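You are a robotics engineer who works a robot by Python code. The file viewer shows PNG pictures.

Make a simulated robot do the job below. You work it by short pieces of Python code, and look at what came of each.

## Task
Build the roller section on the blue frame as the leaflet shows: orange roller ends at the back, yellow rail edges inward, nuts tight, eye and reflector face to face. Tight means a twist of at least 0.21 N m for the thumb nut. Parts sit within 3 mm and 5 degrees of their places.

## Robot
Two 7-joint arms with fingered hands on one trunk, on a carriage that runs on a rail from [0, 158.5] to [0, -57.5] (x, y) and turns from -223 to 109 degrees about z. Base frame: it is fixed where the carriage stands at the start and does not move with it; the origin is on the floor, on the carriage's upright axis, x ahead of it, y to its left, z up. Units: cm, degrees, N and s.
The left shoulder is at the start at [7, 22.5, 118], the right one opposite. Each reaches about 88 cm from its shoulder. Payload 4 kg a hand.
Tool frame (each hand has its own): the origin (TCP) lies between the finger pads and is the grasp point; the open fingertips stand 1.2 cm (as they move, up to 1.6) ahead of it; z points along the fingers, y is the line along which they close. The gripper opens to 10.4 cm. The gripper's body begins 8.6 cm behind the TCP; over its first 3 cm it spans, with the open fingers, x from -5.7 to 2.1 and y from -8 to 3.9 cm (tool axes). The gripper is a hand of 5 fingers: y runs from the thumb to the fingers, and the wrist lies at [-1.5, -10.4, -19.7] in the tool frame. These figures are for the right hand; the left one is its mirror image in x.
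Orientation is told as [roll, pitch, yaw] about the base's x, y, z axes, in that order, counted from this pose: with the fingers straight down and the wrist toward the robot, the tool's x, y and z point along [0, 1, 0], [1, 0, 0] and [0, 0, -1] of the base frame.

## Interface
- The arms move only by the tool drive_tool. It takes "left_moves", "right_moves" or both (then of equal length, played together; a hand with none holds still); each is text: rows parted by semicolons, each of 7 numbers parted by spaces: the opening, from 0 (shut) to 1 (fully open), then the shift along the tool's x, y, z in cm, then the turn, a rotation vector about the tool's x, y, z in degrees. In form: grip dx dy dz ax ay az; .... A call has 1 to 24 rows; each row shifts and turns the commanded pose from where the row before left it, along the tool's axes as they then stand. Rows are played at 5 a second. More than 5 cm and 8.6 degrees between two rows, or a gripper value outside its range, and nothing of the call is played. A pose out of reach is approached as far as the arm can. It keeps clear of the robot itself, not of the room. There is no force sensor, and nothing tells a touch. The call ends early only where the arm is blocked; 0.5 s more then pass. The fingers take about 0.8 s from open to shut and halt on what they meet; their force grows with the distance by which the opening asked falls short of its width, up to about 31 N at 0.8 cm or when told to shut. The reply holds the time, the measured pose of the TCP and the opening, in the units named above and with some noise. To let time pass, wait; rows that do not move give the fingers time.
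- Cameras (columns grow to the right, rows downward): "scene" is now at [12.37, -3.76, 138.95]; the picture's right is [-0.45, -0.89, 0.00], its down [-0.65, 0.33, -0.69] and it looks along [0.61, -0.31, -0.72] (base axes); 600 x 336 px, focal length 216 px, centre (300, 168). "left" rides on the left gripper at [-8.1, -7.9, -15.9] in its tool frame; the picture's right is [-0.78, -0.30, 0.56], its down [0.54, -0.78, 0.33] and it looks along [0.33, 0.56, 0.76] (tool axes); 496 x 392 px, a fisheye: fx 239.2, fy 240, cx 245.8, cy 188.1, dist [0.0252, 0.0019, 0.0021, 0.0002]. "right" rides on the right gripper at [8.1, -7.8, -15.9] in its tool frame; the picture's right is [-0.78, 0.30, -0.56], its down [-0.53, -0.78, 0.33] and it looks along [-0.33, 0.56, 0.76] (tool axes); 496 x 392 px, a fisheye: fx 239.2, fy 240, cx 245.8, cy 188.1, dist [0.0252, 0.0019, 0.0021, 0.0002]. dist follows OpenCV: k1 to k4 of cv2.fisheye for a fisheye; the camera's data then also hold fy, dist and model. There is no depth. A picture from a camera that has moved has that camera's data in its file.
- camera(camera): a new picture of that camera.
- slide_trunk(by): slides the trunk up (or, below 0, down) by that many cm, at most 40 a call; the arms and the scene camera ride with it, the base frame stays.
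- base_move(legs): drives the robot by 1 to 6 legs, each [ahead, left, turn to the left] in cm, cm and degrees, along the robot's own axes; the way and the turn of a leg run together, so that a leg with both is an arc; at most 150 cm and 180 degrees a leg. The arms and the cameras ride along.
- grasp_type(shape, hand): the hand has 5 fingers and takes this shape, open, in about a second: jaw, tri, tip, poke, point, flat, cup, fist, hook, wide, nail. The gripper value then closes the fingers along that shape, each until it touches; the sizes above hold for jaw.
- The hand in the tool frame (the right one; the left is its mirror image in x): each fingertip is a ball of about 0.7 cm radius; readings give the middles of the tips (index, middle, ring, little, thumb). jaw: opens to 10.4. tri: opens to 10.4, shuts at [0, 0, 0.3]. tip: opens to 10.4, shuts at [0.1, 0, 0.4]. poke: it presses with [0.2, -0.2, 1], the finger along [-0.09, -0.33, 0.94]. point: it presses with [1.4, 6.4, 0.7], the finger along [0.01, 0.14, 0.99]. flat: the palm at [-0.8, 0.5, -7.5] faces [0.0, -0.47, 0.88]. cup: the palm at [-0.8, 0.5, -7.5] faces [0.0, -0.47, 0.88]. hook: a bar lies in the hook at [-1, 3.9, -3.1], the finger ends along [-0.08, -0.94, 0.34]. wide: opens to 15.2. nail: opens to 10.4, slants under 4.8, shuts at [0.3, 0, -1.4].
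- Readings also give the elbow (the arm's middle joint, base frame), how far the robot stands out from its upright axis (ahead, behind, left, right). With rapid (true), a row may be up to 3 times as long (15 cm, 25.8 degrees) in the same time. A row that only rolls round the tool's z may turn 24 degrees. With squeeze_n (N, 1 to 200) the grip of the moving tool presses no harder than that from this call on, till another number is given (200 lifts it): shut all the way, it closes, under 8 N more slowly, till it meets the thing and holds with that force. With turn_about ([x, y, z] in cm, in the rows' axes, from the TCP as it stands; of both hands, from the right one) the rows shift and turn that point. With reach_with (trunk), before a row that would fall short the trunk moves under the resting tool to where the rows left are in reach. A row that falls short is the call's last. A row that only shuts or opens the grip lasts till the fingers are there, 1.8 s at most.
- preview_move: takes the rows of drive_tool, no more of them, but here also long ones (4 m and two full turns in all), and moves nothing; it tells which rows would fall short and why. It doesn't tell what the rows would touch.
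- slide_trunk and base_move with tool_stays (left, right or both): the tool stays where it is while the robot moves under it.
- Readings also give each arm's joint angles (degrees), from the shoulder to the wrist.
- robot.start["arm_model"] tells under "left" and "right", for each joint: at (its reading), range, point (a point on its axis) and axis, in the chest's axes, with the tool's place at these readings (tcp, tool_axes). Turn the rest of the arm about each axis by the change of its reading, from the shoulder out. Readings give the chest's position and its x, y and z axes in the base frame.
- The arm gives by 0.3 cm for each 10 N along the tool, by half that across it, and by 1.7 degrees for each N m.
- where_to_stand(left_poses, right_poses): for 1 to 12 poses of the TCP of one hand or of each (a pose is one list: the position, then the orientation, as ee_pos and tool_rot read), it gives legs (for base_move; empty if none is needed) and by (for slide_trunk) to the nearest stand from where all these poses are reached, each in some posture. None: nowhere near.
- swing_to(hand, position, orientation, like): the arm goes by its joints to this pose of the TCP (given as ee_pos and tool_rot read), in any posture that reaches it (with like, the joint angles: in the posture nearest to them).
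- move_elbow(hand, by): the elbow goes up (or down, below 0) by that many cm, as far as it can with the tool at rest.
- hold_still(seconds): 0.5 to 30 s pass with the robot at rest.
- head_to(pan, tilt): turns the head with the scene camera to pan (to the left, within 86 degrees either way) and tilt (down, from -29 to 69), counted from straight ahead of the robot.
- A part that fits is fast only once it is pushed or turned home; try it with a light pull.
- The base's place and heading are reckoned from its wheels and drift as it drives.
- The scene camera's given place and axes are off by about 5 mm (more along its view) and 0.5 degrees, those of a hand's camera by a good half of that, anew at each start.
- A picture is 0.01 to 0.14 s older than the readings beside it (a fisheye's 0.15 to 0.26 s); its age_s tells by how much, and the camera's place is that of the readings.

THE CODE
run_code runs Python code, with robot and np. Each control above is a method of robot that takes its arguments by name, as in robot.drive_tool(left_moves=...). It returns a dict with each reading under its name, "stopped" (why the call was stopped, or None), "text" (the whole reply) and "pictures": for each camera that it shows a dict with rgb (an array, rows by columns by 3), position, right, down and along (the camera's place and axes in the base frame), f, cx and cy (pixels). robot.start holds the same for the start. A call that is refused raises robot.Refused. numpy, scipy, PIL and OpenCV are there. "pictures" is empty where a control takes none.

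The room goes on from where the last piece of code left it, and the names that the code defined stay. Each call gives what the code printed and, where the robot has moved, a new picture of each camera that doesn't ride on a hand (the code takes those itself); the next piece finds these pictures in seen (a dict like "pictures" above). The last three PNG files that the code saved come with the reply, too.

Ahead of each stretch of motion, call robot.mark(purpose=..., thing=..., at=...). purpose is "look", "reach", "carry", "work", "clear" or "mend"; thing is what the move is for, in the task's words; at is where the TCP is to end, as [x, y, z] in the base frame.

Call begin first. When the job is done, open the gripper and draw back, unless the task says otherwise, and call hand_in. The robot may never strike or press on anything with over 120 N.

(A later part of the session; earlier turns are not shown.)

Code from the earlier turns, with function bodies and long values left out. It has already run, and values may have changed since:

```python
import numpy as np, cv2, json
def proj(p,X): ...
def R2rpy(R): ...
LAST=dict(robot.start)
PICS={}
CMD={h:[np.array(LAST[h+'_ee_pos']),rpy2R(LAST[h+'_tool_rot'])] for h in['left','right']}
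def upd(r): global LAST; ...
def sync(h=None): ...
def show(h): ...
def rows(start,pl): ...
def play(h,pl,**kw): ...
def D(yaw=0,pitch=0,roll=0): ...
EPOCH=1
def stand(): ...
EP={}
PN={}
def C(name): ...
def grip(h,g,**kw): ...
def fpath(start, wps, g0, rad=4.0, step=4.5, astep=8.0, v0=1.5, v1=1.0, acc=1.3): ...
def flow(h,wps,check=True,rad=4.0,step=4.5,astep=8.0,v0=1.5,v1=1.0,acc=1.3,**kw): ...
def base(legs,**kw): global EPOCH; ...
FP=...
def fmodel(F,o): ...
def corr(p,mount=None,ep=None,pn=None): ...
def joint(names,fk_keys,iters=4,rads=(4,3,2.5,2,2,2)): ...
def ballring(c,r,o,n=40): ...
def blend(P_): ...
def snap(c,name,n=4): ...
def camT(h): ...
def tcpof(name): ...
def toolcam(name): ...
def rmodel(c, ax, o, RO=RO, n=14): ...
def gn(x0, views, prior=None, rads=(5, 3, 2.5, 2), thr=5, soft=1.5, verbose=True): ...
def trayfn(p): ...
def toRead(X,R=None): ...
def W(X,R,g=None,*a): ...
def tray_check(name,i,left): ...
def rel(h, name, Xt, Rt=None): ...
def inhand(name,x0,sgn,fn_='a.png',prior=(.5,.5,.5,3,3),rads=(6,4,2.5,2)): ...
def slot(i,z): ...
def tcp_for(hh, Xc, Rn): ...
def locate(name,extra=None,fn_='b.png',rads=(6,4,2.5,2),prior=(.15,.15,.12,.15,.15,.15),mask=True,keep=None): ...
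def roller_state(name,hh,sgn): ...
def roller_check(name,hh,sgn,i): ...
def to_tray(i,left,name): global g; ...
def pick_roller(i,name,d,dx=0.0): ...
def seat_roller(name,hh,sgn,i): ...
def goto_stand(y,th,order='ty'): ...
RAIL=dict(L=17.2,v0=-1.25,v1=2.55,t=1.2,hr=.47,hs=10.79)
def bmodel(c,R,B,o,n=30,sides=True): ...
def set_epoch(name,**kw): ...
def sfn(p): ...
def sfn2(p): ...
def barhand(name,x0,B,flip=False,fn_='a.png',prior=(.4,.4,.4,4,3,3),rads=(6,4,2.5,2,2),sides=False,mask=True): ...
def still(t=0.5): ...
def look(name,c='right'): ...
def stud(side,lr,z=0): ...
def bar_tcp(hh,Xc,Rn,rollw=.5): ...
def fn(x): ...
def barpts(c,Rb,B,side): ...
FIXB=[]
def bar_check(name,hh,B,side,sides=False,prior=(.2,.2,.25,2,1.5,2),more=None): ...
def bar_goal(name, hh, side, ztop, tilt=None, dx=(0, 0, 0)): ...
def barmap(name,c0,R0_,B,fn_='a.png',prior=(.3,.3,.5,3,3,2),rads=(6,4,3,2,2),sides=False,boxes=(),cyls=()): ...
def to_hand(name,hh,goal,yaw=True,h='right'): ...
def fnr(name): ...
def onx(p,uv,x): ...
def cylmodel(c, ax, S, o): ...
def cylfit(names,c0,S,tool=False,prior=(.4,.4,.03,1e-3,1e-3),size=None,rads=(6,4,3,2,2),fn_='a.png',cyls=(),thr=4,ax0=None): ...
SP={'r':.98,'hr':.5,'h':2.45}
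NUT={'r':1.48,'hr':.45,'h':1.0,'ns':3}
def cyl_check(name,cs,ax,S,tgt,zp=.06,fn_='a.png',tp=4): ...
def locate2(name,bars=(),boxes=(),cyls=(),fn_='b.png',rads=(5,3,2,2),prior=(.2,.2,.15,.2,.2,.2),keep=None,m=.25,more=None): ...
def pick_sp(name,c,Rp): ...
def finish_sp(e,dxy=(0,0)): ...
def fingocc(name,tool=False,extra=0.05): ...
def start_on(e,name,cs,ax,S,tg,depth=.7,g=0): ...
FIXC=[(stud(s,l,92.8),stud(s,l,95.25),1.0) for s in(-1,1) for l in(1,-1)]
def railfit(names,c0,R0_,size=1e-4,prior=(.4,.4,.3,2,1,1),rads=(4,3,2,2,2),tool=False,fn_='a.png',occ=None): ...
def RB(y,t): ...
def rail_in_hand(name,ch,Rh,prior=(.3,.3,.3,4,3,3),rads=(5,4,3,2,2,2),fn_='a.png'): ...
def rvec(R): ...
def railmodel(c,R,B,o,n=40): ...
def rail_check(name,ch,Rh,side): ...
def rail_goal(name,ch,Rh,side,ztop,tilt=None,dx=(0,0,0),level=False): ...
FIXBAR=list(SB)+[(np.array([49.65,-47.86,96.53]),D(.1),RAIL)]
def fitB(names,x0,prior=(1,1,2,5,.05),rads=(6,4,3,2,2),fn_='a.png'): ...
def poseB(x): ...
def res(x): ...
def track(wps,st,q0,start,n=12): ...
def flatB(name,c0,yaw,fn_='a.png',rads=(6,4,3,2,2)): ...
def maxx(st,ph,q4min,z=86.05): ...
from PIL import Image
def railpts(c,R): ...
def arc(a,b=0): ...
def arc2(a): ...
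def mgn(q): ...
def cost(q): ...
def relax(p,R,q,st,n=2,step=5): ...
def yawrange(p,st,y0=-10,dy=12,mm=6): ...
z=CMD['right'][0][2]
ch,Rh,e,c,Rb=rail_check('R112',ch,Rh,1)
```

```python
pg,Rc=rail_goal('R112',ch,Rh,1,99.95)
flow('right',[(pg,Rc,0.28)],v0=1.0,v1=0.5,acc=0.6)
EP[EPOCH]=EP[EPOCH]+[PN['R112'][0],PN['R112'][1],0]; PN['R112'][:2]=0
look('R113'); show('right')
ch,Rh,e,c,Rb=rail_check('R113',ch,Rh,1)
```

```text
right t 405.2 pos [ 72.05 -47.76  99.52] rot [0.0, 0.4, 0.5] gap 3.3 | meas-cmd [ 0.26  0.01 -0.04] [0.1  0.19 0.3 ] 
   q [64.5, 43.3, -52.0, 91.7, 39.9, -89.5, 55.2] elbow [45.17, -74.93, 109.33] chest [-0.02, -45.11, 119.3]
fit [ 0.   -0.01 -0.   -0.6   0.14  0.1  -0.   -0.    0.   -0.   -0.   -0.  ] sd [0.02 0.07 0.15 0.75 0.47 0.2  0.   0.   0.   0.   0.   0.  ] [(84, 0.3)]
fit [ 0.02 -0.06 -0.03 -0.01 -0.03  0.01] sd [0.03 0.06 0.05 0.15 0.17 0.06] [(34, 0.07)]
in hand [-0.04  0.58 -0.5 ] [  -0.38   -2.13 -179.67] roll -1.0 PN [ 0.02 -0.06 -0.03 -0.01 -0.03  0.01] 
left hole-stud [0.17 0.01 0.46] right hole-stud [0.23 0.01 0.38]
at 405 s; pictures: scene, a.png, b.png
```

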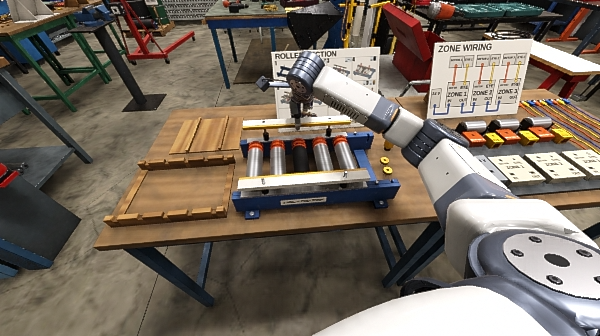

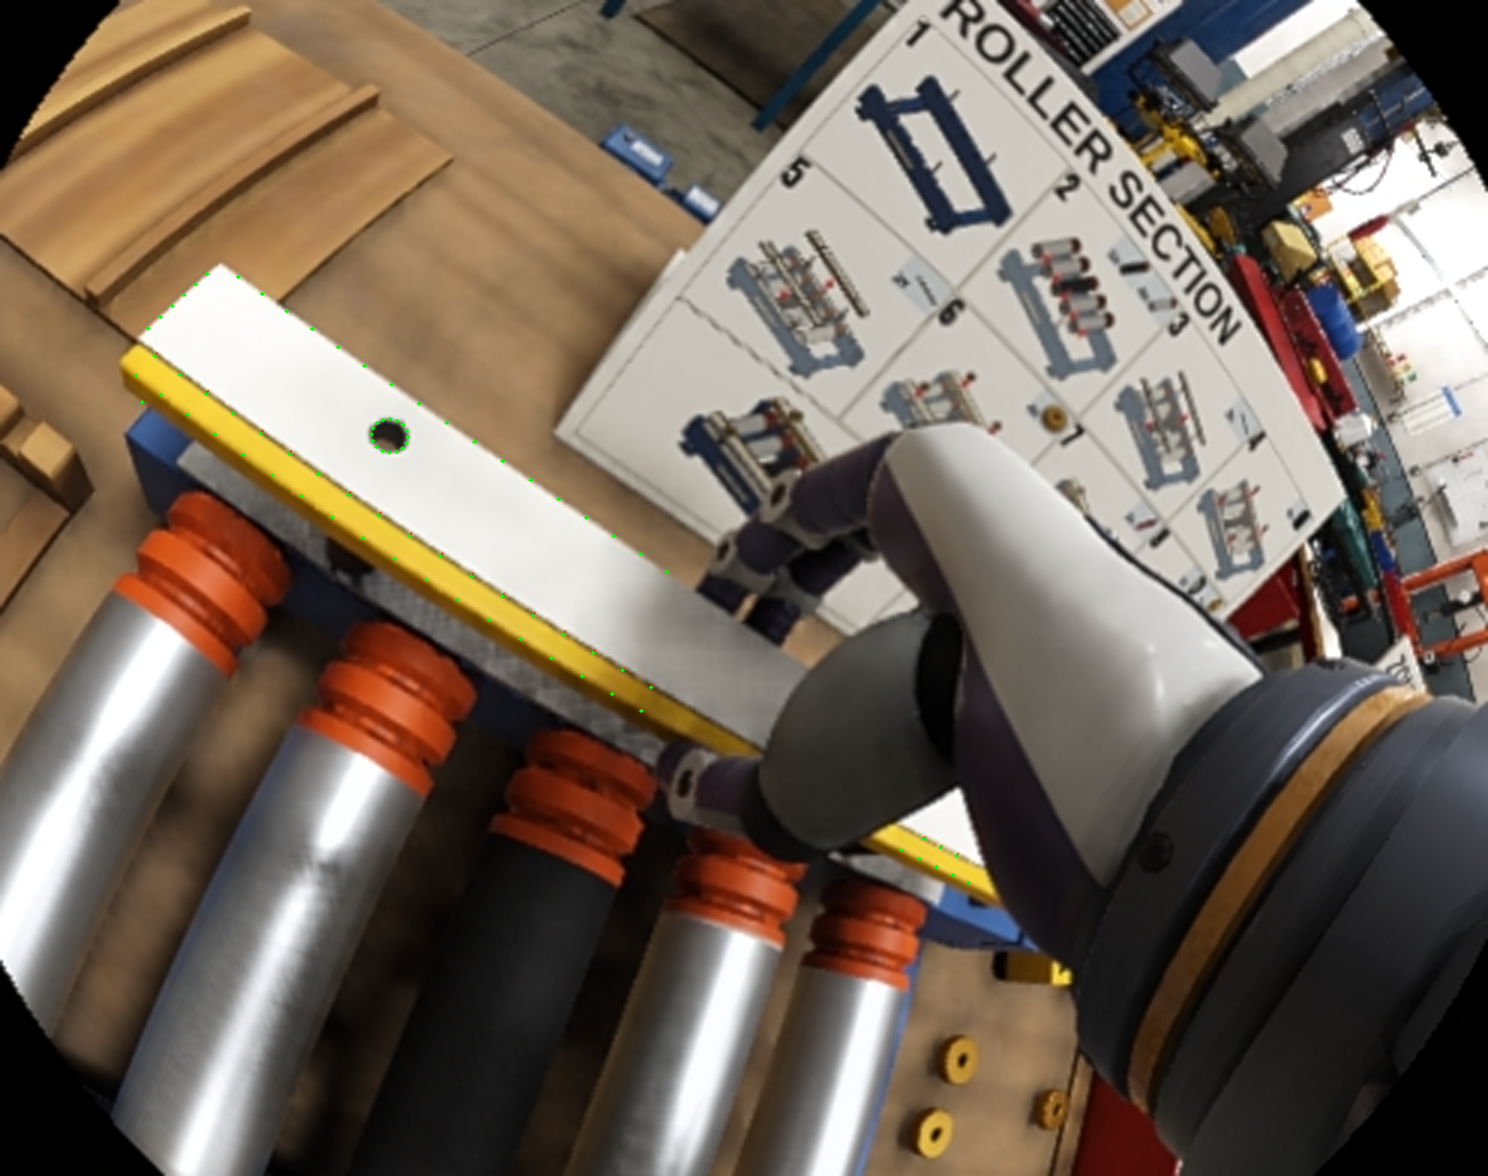

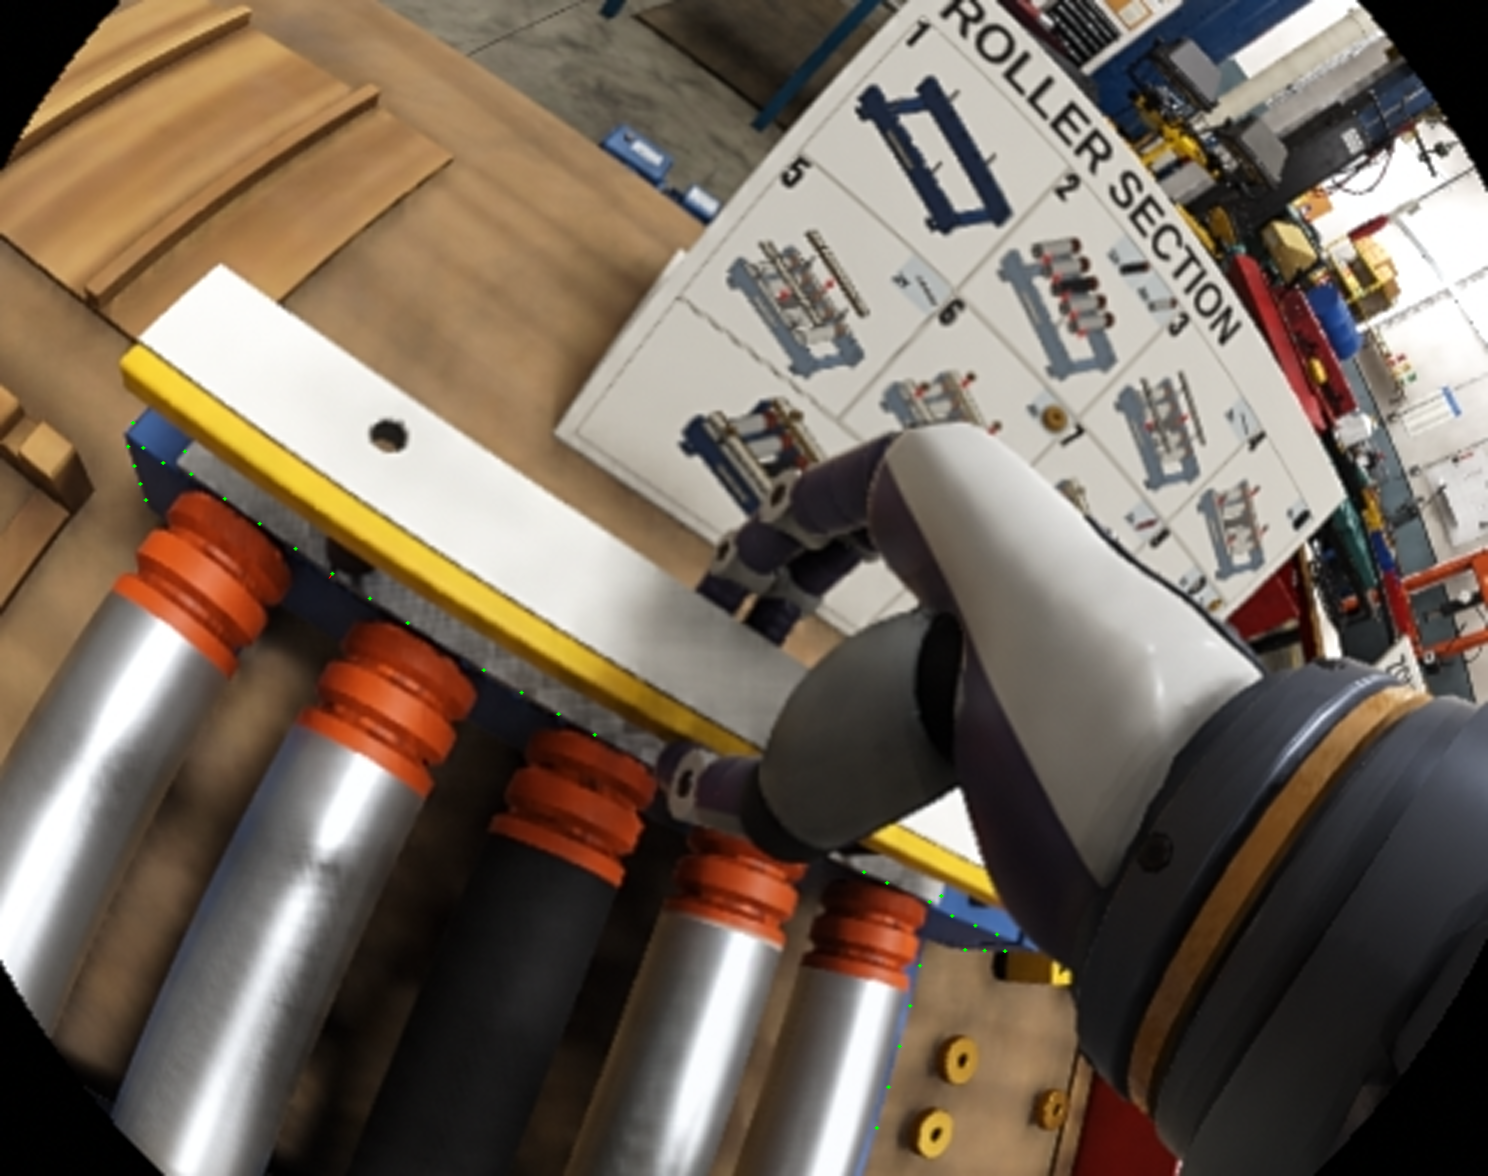

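```python
pg,Rc=rail_goal('R113',ch,Rh,1,99.7)
pg2,Rc2=rail_goal('R113',ch,Rh,1,98.7)
play('right',[(pg,Rc,0.28),(pg*.7+pg2*.3,Rc,0.28),(pg*.35+pg2*.65,Rc,0.28),(pg2,Rc,0.28)])
look('R114'); show('right')
ch2,Rh2,e,c,Rb=rail_check('R114',ch,Rh,1)
```

```text
right t 407.0 pos [ 71.62 -47.77  98.19] rot [-0.2, 0.3, 0.4] gap 3.35 | meas-cmd [ 0.   0.  -0.1] [-0.1   0.09  0.36] 
   q [62.8, 43.7, -52.2, 92.6, 39.1, -88.5, 56.1] elbow [45.1, -75.26, 108.83] chest [-0.05, -45.1, 119.18]
fit [-0.01  0.03  0.05  1.03 -0.48  0.18 -0.    0.    0.   -0.   -0.    0.  ] sd [0.02 0.07 0.15 0.75 0.47 0.19 0.   0.   0.   0.   0.   0.  ] [(86, 0.23)]
fit [ 0.04 -0.1  -0.02 -0.02  0.   -0.01] sd [0.04 0.1  0.11 0.18 0.19 0.08] [(9, 0.07)]
in hand [-0.05  0.62 -0.44] [  -1.13   -3.74 -179.47] roll -2.0 PN [ 0.04 -0.1  -0.02 -0.02  0.   -0.01] 
left hole-stud [-0.1  -0.03 -0.84] right hole-stud [-0.12 -0.04 -1.06]
at 407 s; pictures: scene, a.png, b.png
```

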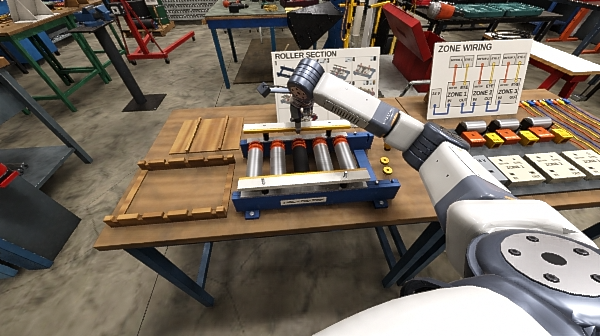

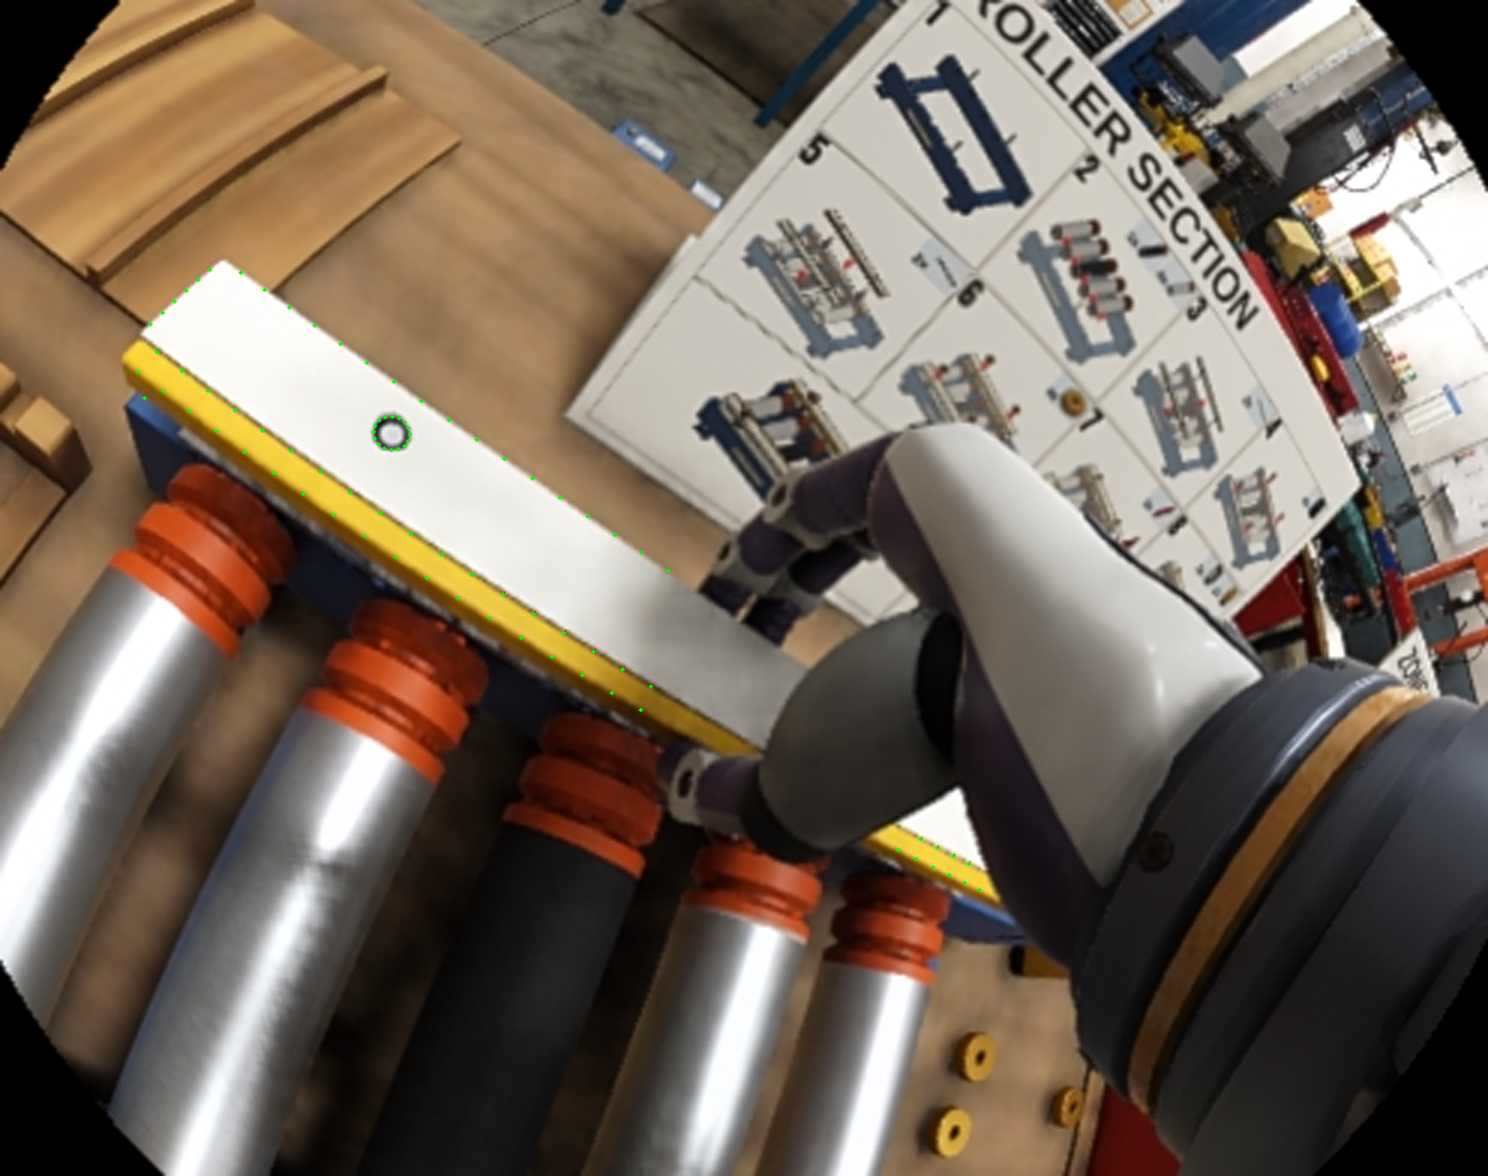

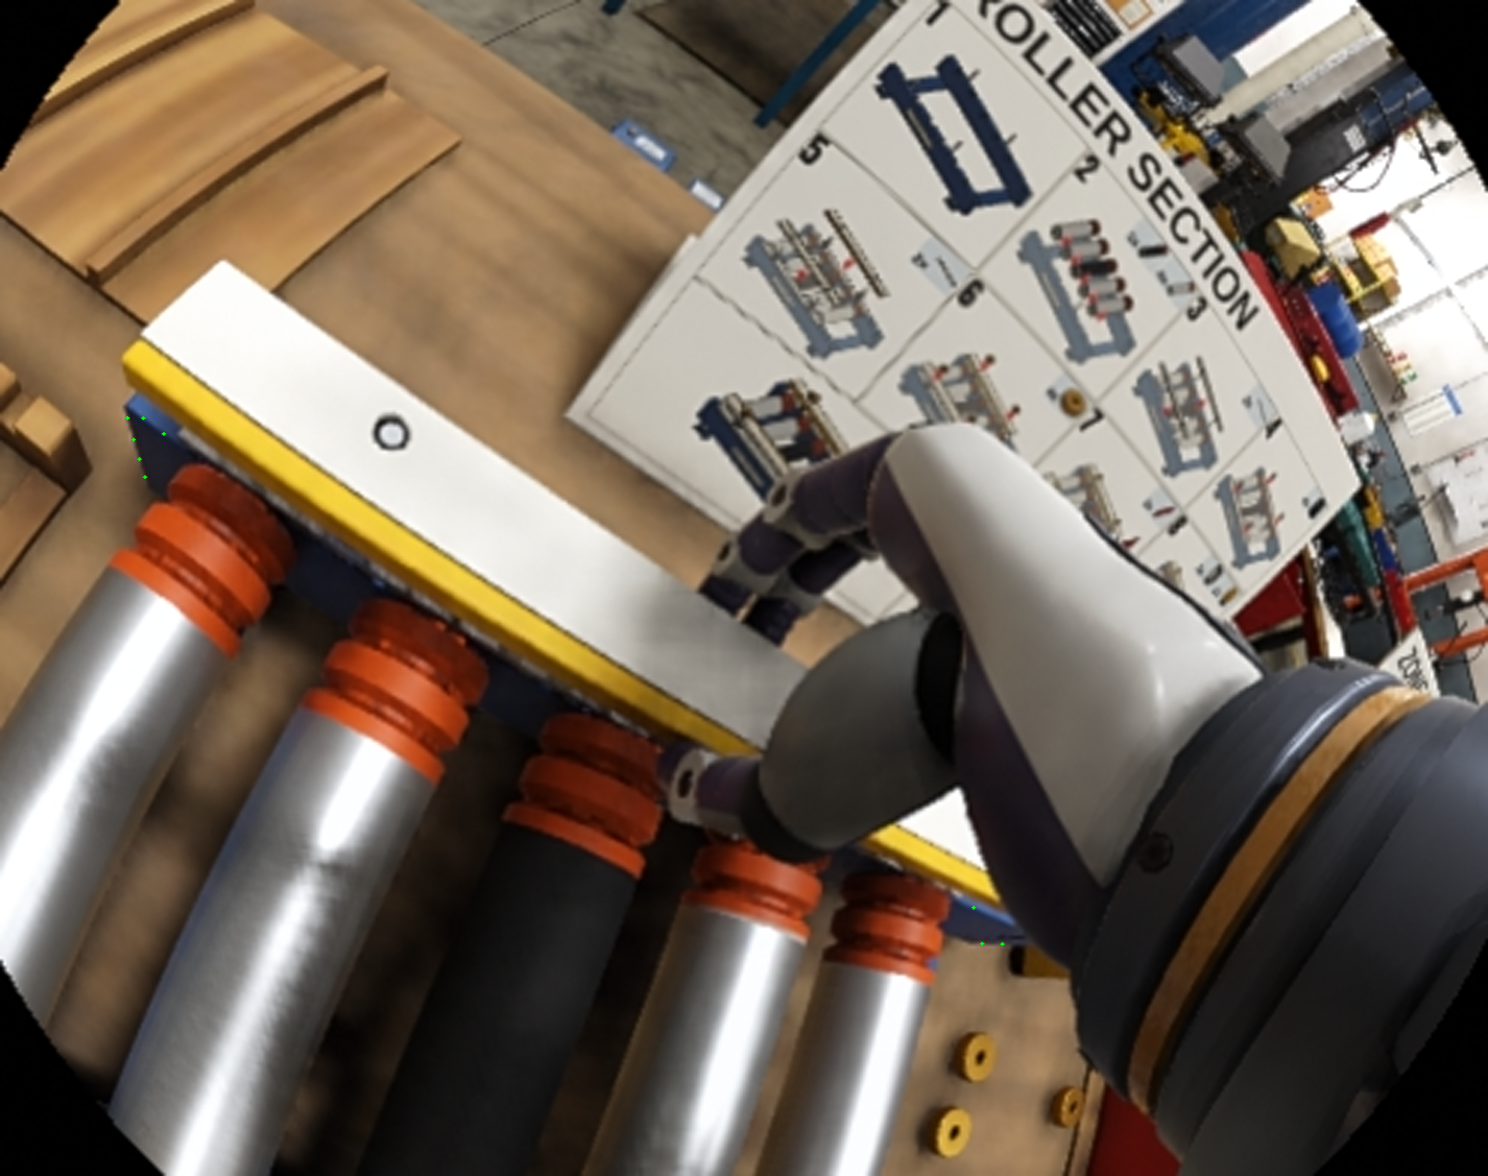

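```python
p0,R0=CMD['right'][0].copy(),CMD['right'][1].copy()
play('right',[(p0+[0.03,0,-d],R0,0.28) for d in (0.4,1.0,1.55,1.9,2.08)])
look('R115'); show('right')
ch3,Rh3=rail_in_hand('R115',ch2,Rh2); t,R=tcpof('R115'); print(ch3.round(2),(t+R@ch3).round(2),R2rpy(R@Rh3).round(1))
```

```text
right t 408.7 pos [ 71.73 -47.85  96.3 ] rot [-0.2, 0.3, -0.1] gap 3.23 | meas-cmd [ 0.08 -0.08  0.09] [-0.1   0.09 -0.14] 
   q [60.9, 43.6, -52.6, 92.3, 37.6, -86.8, 57.1] elbow [44.46, -75.53, 108.01] chest [-0.1, -45.1, 119.18]
fit [ 0.01 -0.08 -0.19 -1.85  1.47 -0.01 -0.    0.    0.   -0.    0.    0.  ] sd [0.03 0.07 0.15 0.76 0.47 0.2  0.   0.   0.   0.   0.   0.  ] [(86, 0.64)]
[-0.04  0.54 -0.63] [ 72.19 -47.88  96.89] [  0.9   0.2 179.4]
at 409 s; pictures: scene, a.png
```

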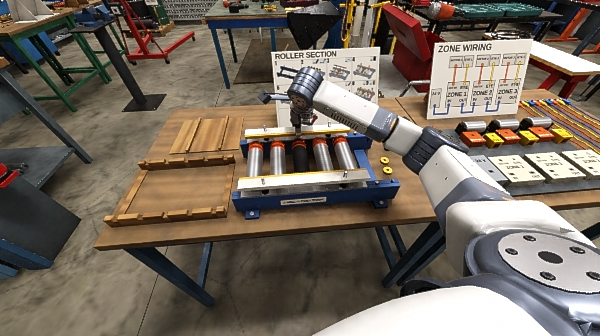

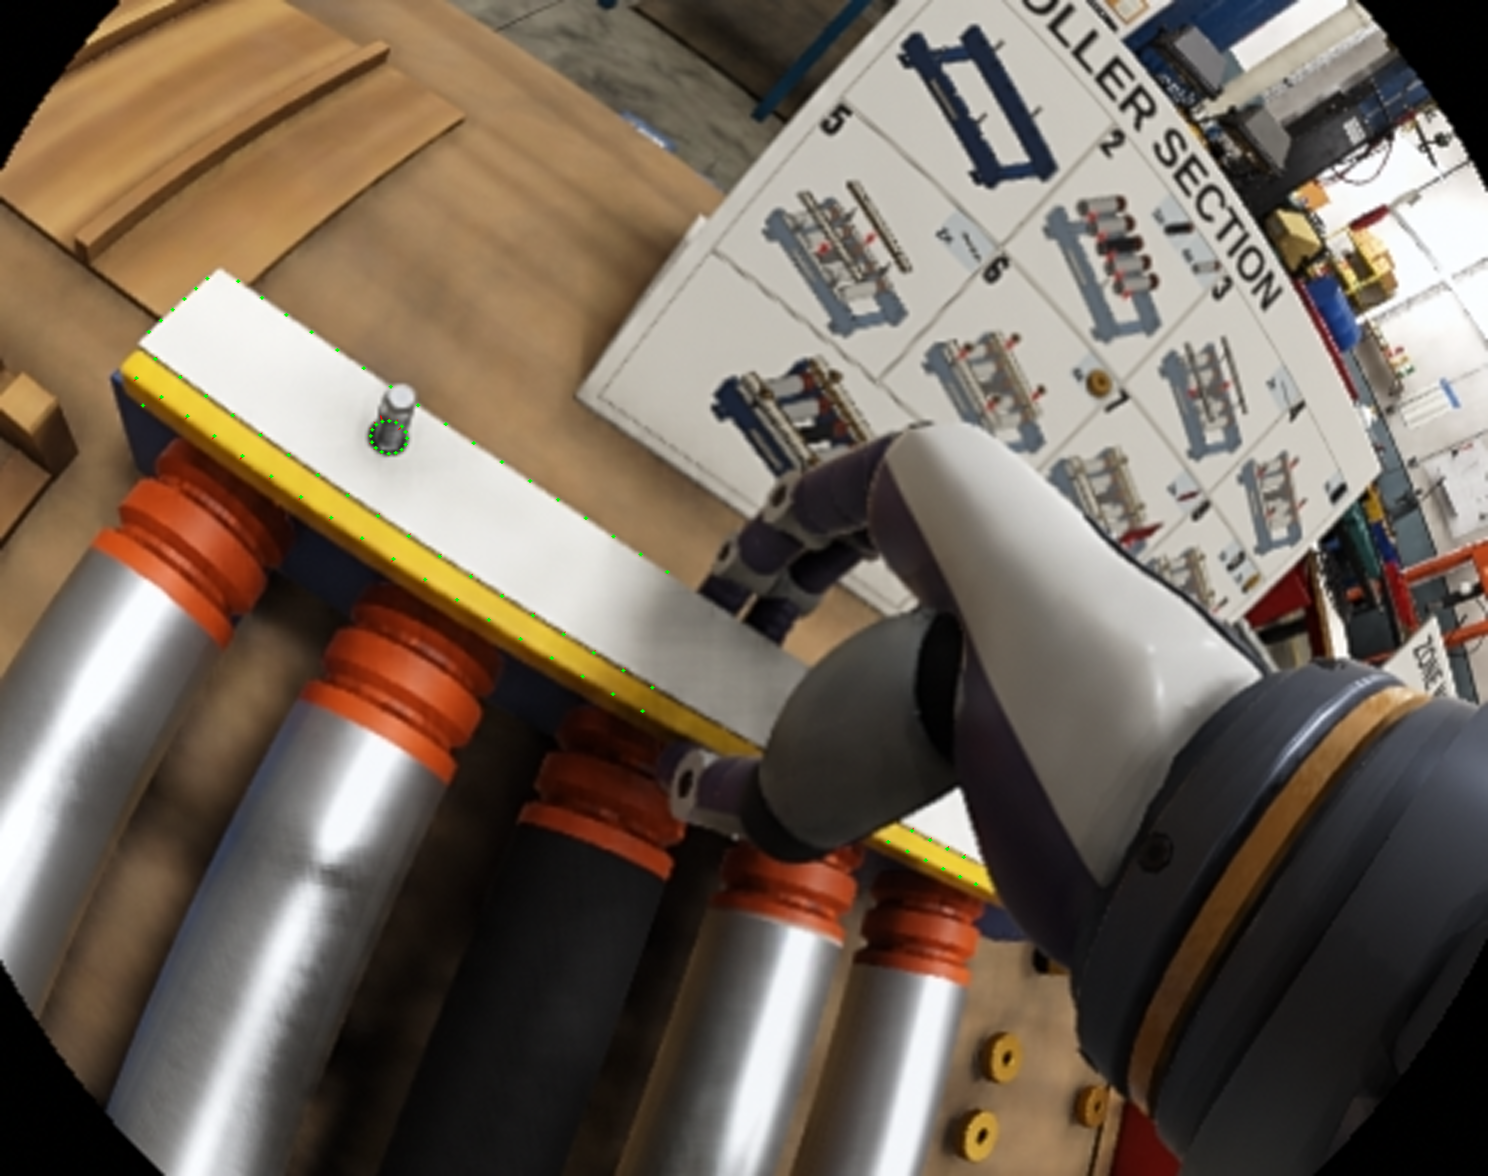

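```python
p0,R0=CMD['right'][0].copy(),CMD['right'][1].copy()
play('right',[(p0+[0,0,-0.2],R0,0.28)])
robot.mark(purpose='clear',thing='back guide rail',at=[71.7,-47.8,107])
grip('right',0.48); show('right')
upd(robot.slide_trunk(by=10)); sync(); look('R116'); show('right'); snap('scene','S116')
t,R=tcpof('R116')
locate2('R116',FIXBAR+[(stud(1,0,96.53),D(180),RAIL)],FIXB,FIXC)
cB,RB,x=railfit(['R116'],stud(1,0,96.53),D(180),fn_='a.png'); print(cB.round(2),R2rpy(RB).round(1))
print(FP); print(FIXB)
```

```text
right t 410.8 pos [ 71.49 -47.96  95.94] rot [-0.1, 0.4, -0.1] gap 4.86 | meas-cmd [-0.16 -0.19 -0.07] [-0.    0.19 -0.14] 
   q [60.5, 43.7, -52.7, 92.4, 37.5, -86.6, 57.3] elbow [44.76, -75.45, 107.69] chest [0.05, -45.01, 119.36]
right t 413.1 pos [ 71.67 -47.79 105.97] rot [-0.1, 0.4, -0.1] gap 4.92 | meas-cmd [0.   0.1  0.12] [0. 0. 0.] 
   q [61.3, 44.0, -53.6, 92.4, 38.0, -86.4, 57.7] elbow [44.43, -75.35, 117.92] chest [-0.08, -45.08, 129.14]
fit [-0.09 -0.05 -0.02 -0.03 -0.04 -0.05] sd [0.05 0.05 0.04 0.11 0.16 0.06] [(34, 0.12)]
fit [-0.06 -0.03  0.11  1.73 -0.08  0.01 -0.    0.    0.   -0.   -0.    0.  ] sd [0.02 0.02 0.04 0.81 0.19 0.07 0.   0.   0.   0.   0.   0.  ] [(112, 0.46)]
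[ 72.33 -47.88  96.64] [ -0.1   1.7 180. ]
{'xc': np.float64(61.01533698796387), 'yc': np.float64(-47.852218148358645), 'zt': np.float64(92.3963143942373), 'yaw': np.float64(-0.008454310145414088), 'wi': np.float64(10.083755183667298), 'wm': np.float64(11.502157030492592), 'wo': np.float64(12.632611818706444), 'yl': np.float64(19.831998653412207), 'yr': np.float64(-27.02466144229517), 'pitch': np.float64(7.195321153367625), 'sw': np.float64(1.5652645234478375), 'sd': np.float64(1.3504493664565824), 'ey': np.float64(-25.04984705070745), 'ew': np.float64(0.7446727359378097), 'c1': np.float64(15.427276247938481), 'c2': np.float64(-22.571752989522533), 'cw': np.float64(1.8660543452178988), 'cz': np.float64(86.10839646704126), 'cx': 15.0, 'sx': np.float64(11.369287110693417), 'sy': np.float64(10.787318694798165), 'sr': np.float64(0.3807633698777243), 'sz': 98.35, 'tab': np.float64(84.710209708947), 'tx': np.float64(42.134059841999346)}
[]
at 413 s; pictures: scene, b.png, a.png
```

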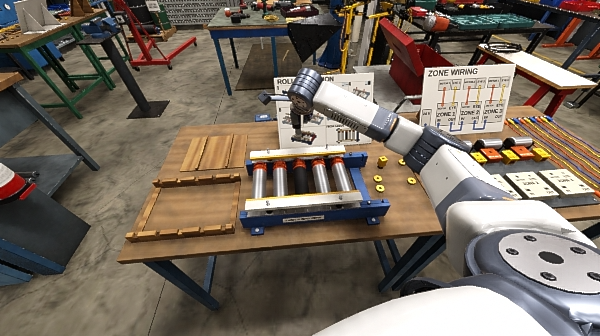

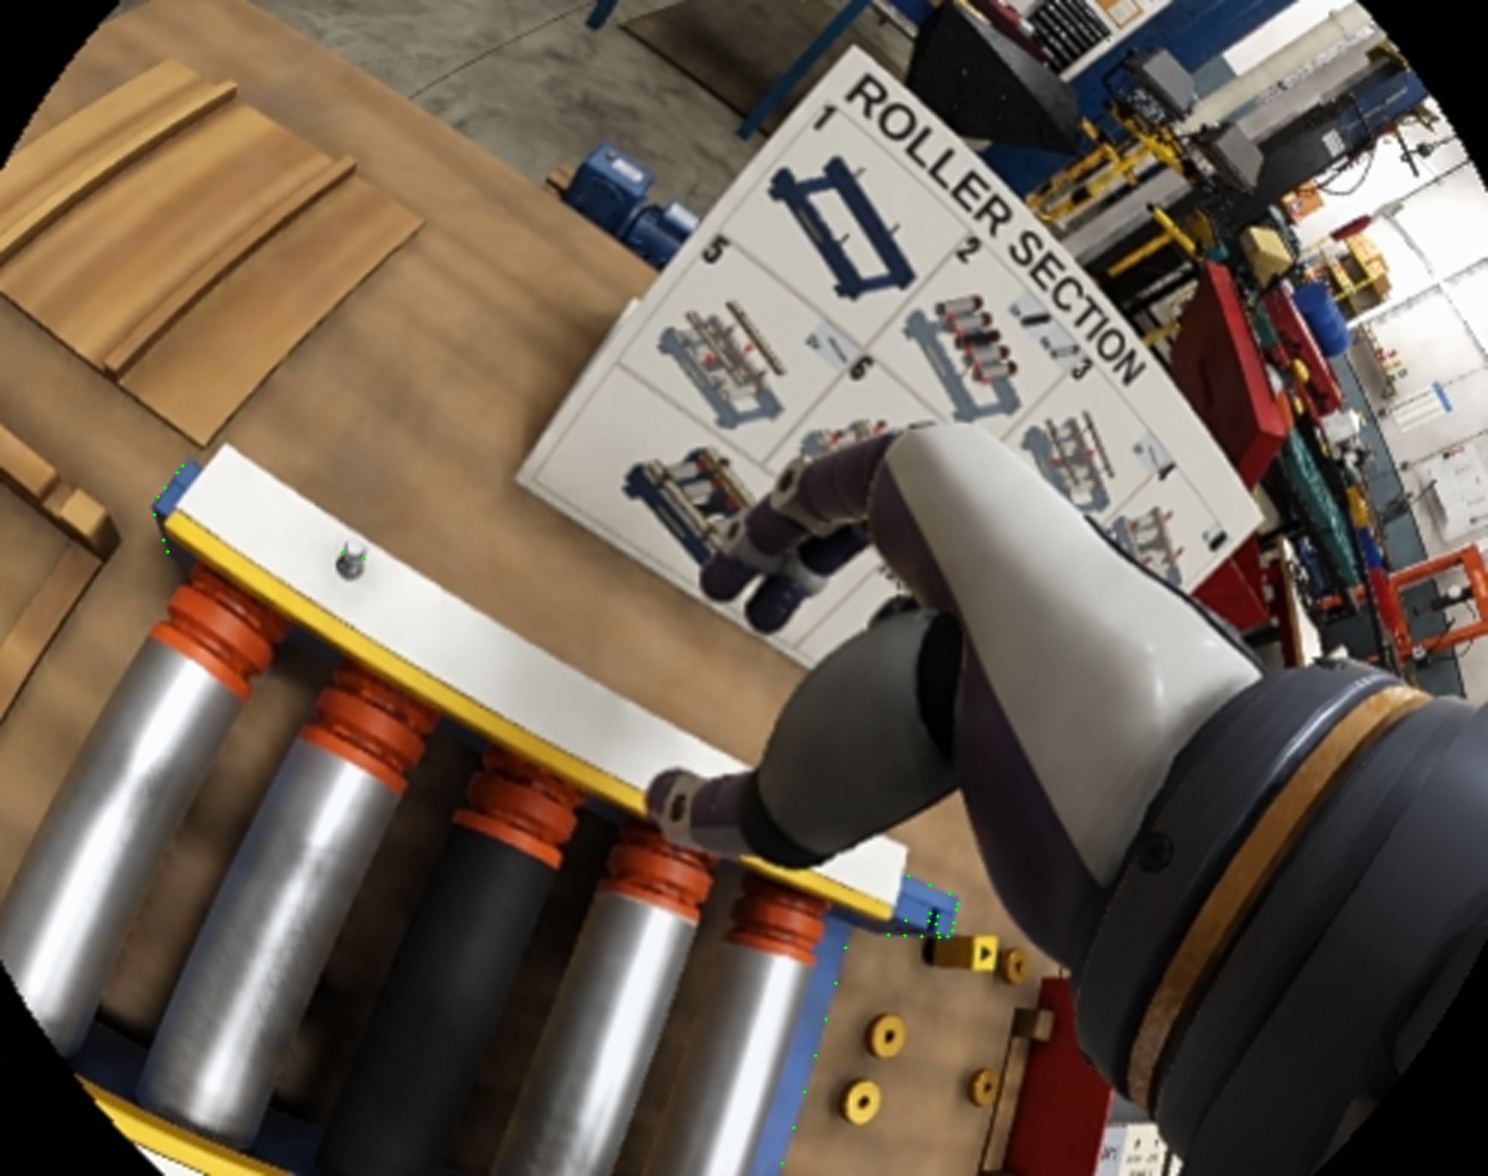

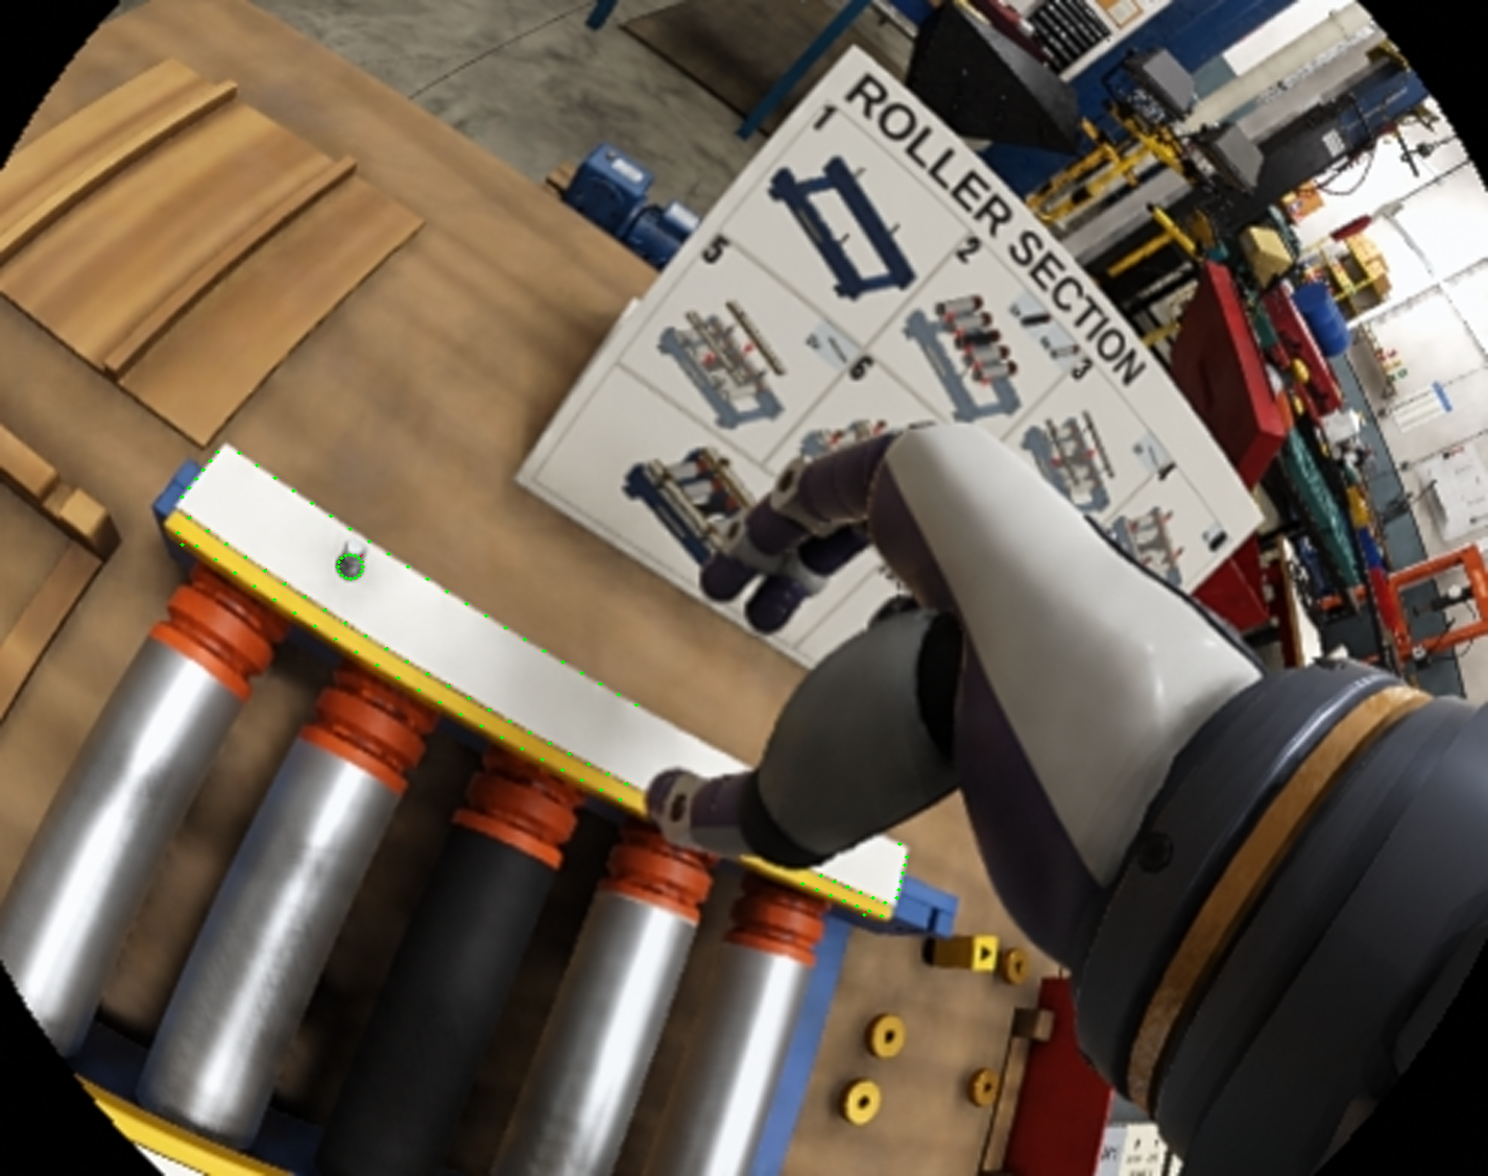

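```python
FIXBAR.append((stud(1,0,96.56),D(180),RAIL))
print(NUT,SP)
def crop(name,X,half=60,s=5):
    p=C(name); u,v=np.round(proj(p,np.array(X,float))).astype(int); H,W_=p['rgb'].shape[:2]
    u0=int(np.clip(u-half,0,W_-2*half)); v0=int(np.clip(v-half,0,H-2*half))
    im=cv2.resize(p['rgb'][v0:v0+2*half,u0:u0+2*half],None,fx=s,fy=s,interpolation=cv2.INTER_CUBIC).copy()
    cv2.putText(im,'%s %d,%d'%(name,u0,v0),(5,18),0,.6,(0,255,0),2); return im
def sheet(ims,fn,n=3):
    ims=list(ims)
    while len(ims)%n: ims.append(np.zeros_like(ims[0]))
    Image.fromarray(np.vstack([np.hstack(ims[i:i+n]) for i in range(0,len(ims),n)])).save(fn)
for n in ['R%d'%i for i in range(66,117)]:
    if n in PICS:
        t,R=tcpof(n); p=C(n); print(n,t.round(0),round(R2rpy(R)[2]),np.round(proj(p,np.array([70,-81,88.]))),round(np.linalg.norm(p['position']-[70,-81,88])),n in PN,end=' | ')
sheet([crop(n,[70,-85,88],80,3) for n in ['R73','R78','R81','R84','R85','R86','R87','R112','R116']],'a.png')
```

```text
{'r': 1.48, 'hr': 0.45, 'h': 1.0, 'ns': 3} {'r': 0.98, 'hr': 0.5, 'h': 2.45}
R66 [ 85. -13.  87.] 1 [438. 394.] 78 False | R67 [ 84. -13.  88.] 1 [434. 393.] 78 False | R68 [ 50. -47. 103.] 0 [343. 232.] 59 True | R69 [ 50. -48.  99.] 0 [355. 226.] 57 True | R70 [ 49. -48.  98.] 0 [359. 226.] 56 True | R71 [ 50. -48.  98.] 0 [361. 226.] 56 True | R72 [ 50. -52. 103.] 0 [334. 224.] 56 True | R73 [ 52. -79.  90.] 0 [285. 122.] 33 True | R74 [ 52. -79.  90.] 0 [284. 120.] 33 False | R75 [ 50. -59. 101.] -15 [305. 172.] 50 True | R76 [ 50. -59. 100.] -15 [309. 169.] 50 True | R77 [ 50. -59.  98.] -15 [314. 166.] 49 True | R78 [ 52. -82.  89.] 0 [268. 103.] 32 True | R79 [ 50. -37. 101.] 5 [374. 263.] 66 True | R80 [ 50. -37. 100.] 5 [378. 262.] 65 True | R81 [ 52. -87.  90.] 0 [242.  86.] 32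 True | R82 [ 72. -37. 100.] 15 [349. 387.] 58 True | R83 [ 72. -37. 100.] 15 [352. 388.] 57 True | R84 [ 82. -70.  90.] -8 [300. 372.] 27 True | R85 [ 72. -59. 101.] 0 [302. 318.] 42 True | R86 [ 72. -59. 100.] 0 [306. 317.] 41 True | R87 [ 72. -55. 104.] 0 [303. 321.] 47 True | R88 [ 91. -12.  90.] 2 [426. 420.] 79 False | R89 [ 91. -13.  89.] 1 [428. 417.] 79 False | R90 [ 51. -47. 103.] 0 [343. 237.] 59 True | R91 [ 50. -48. 100.] 0 [354. 231.] 57 True | R92 [ 51. -48.  99.] 0 [358. 231.] 56 True | R93 [ 54. -48. 104.] 0 [338. 248.] 57 True | R94 [ 96. -13.  91.] -6 [427. 401.] 81 False | R95 [ 95. -12.  89.] -6 [435. 400.] 81 False | R96 [ 95. -12.  89.] -6 [435. 397.] 81 False | R97 [ 95. -12.  89.] -6 [436. 397.] 81 False | R98 [ 97. -13.  90.] -6 [429. 407.] 81 False | R99 [101. -13.  88.] -1 [431. 447.] 80 False | R100 [100. -14.  87.] -1 [437. 445.] 80 False | R101 [100. -13.  87.] -1 [435. 446.] 80 False | R102 [100. -14.  87.] -1 [433. 446.] 80 False | R103 [101. -14.  88.] -1 [432. 447.] 80 False | R104 [101.   2.  88.] -1 [444. 433.] 95 False | R105 [101.   2.  86.] -1 [450. 434.] 95 False | R106 [101.   2.  86.] -1 [452. 434.] 95 False | R107 [101.   1.  92.] -1 [480. 438.] 93 False | R108 [92.  1. 88.] 15 [428. 483.] 89 False | R109 [ 97. -13.  90.] 16 [389. 511.] 77 False | R110 [ 97. -14.  88.] 18 [389. 521.] 75 False | R111 [ 96. -14.  91.] 18 [378. 513.] 76 False | R112 [ 72. -48. 103.] 2 [328. 330.] 52 True | R113 [ 72. -48.  99.] 0 [343. 328.] 50 True | R114 [ 72. -48.  98.] 0 [348. 327.] 49 True | R115 [ 72. -48.  96.] 0 [357. 326.] 48 False | R116 [ 72. -48. 106.] 0 [317. 323.] 54 True |
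at 413 s; pictures: a.png
```

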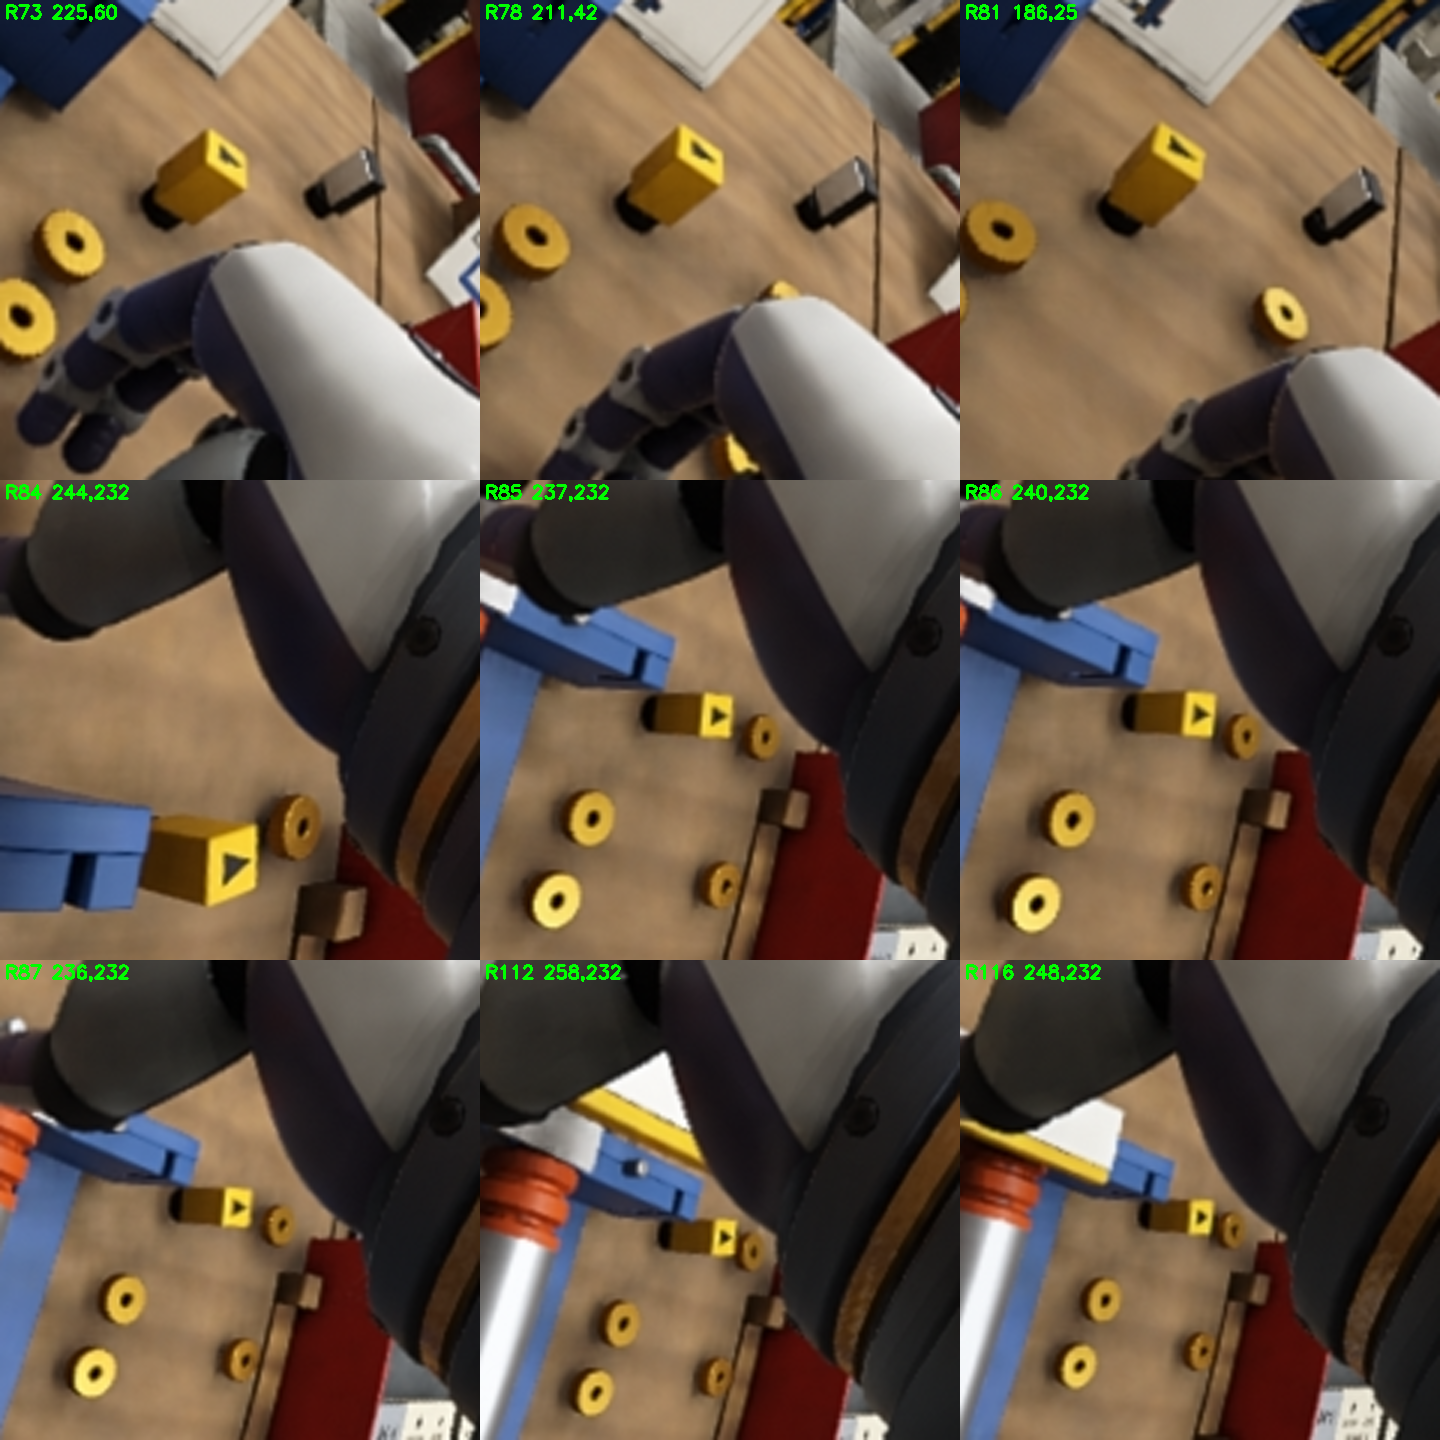

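```python
sheet([crop(n,[72.5,-80.5,89],25,10) for n in ['R73','R81','R84','R85']]+[crop(n,[84,-89,88],25,10) for n in ['R73','R81']],'a.png')
```

```text
at 413 s; pictures: a.png
```

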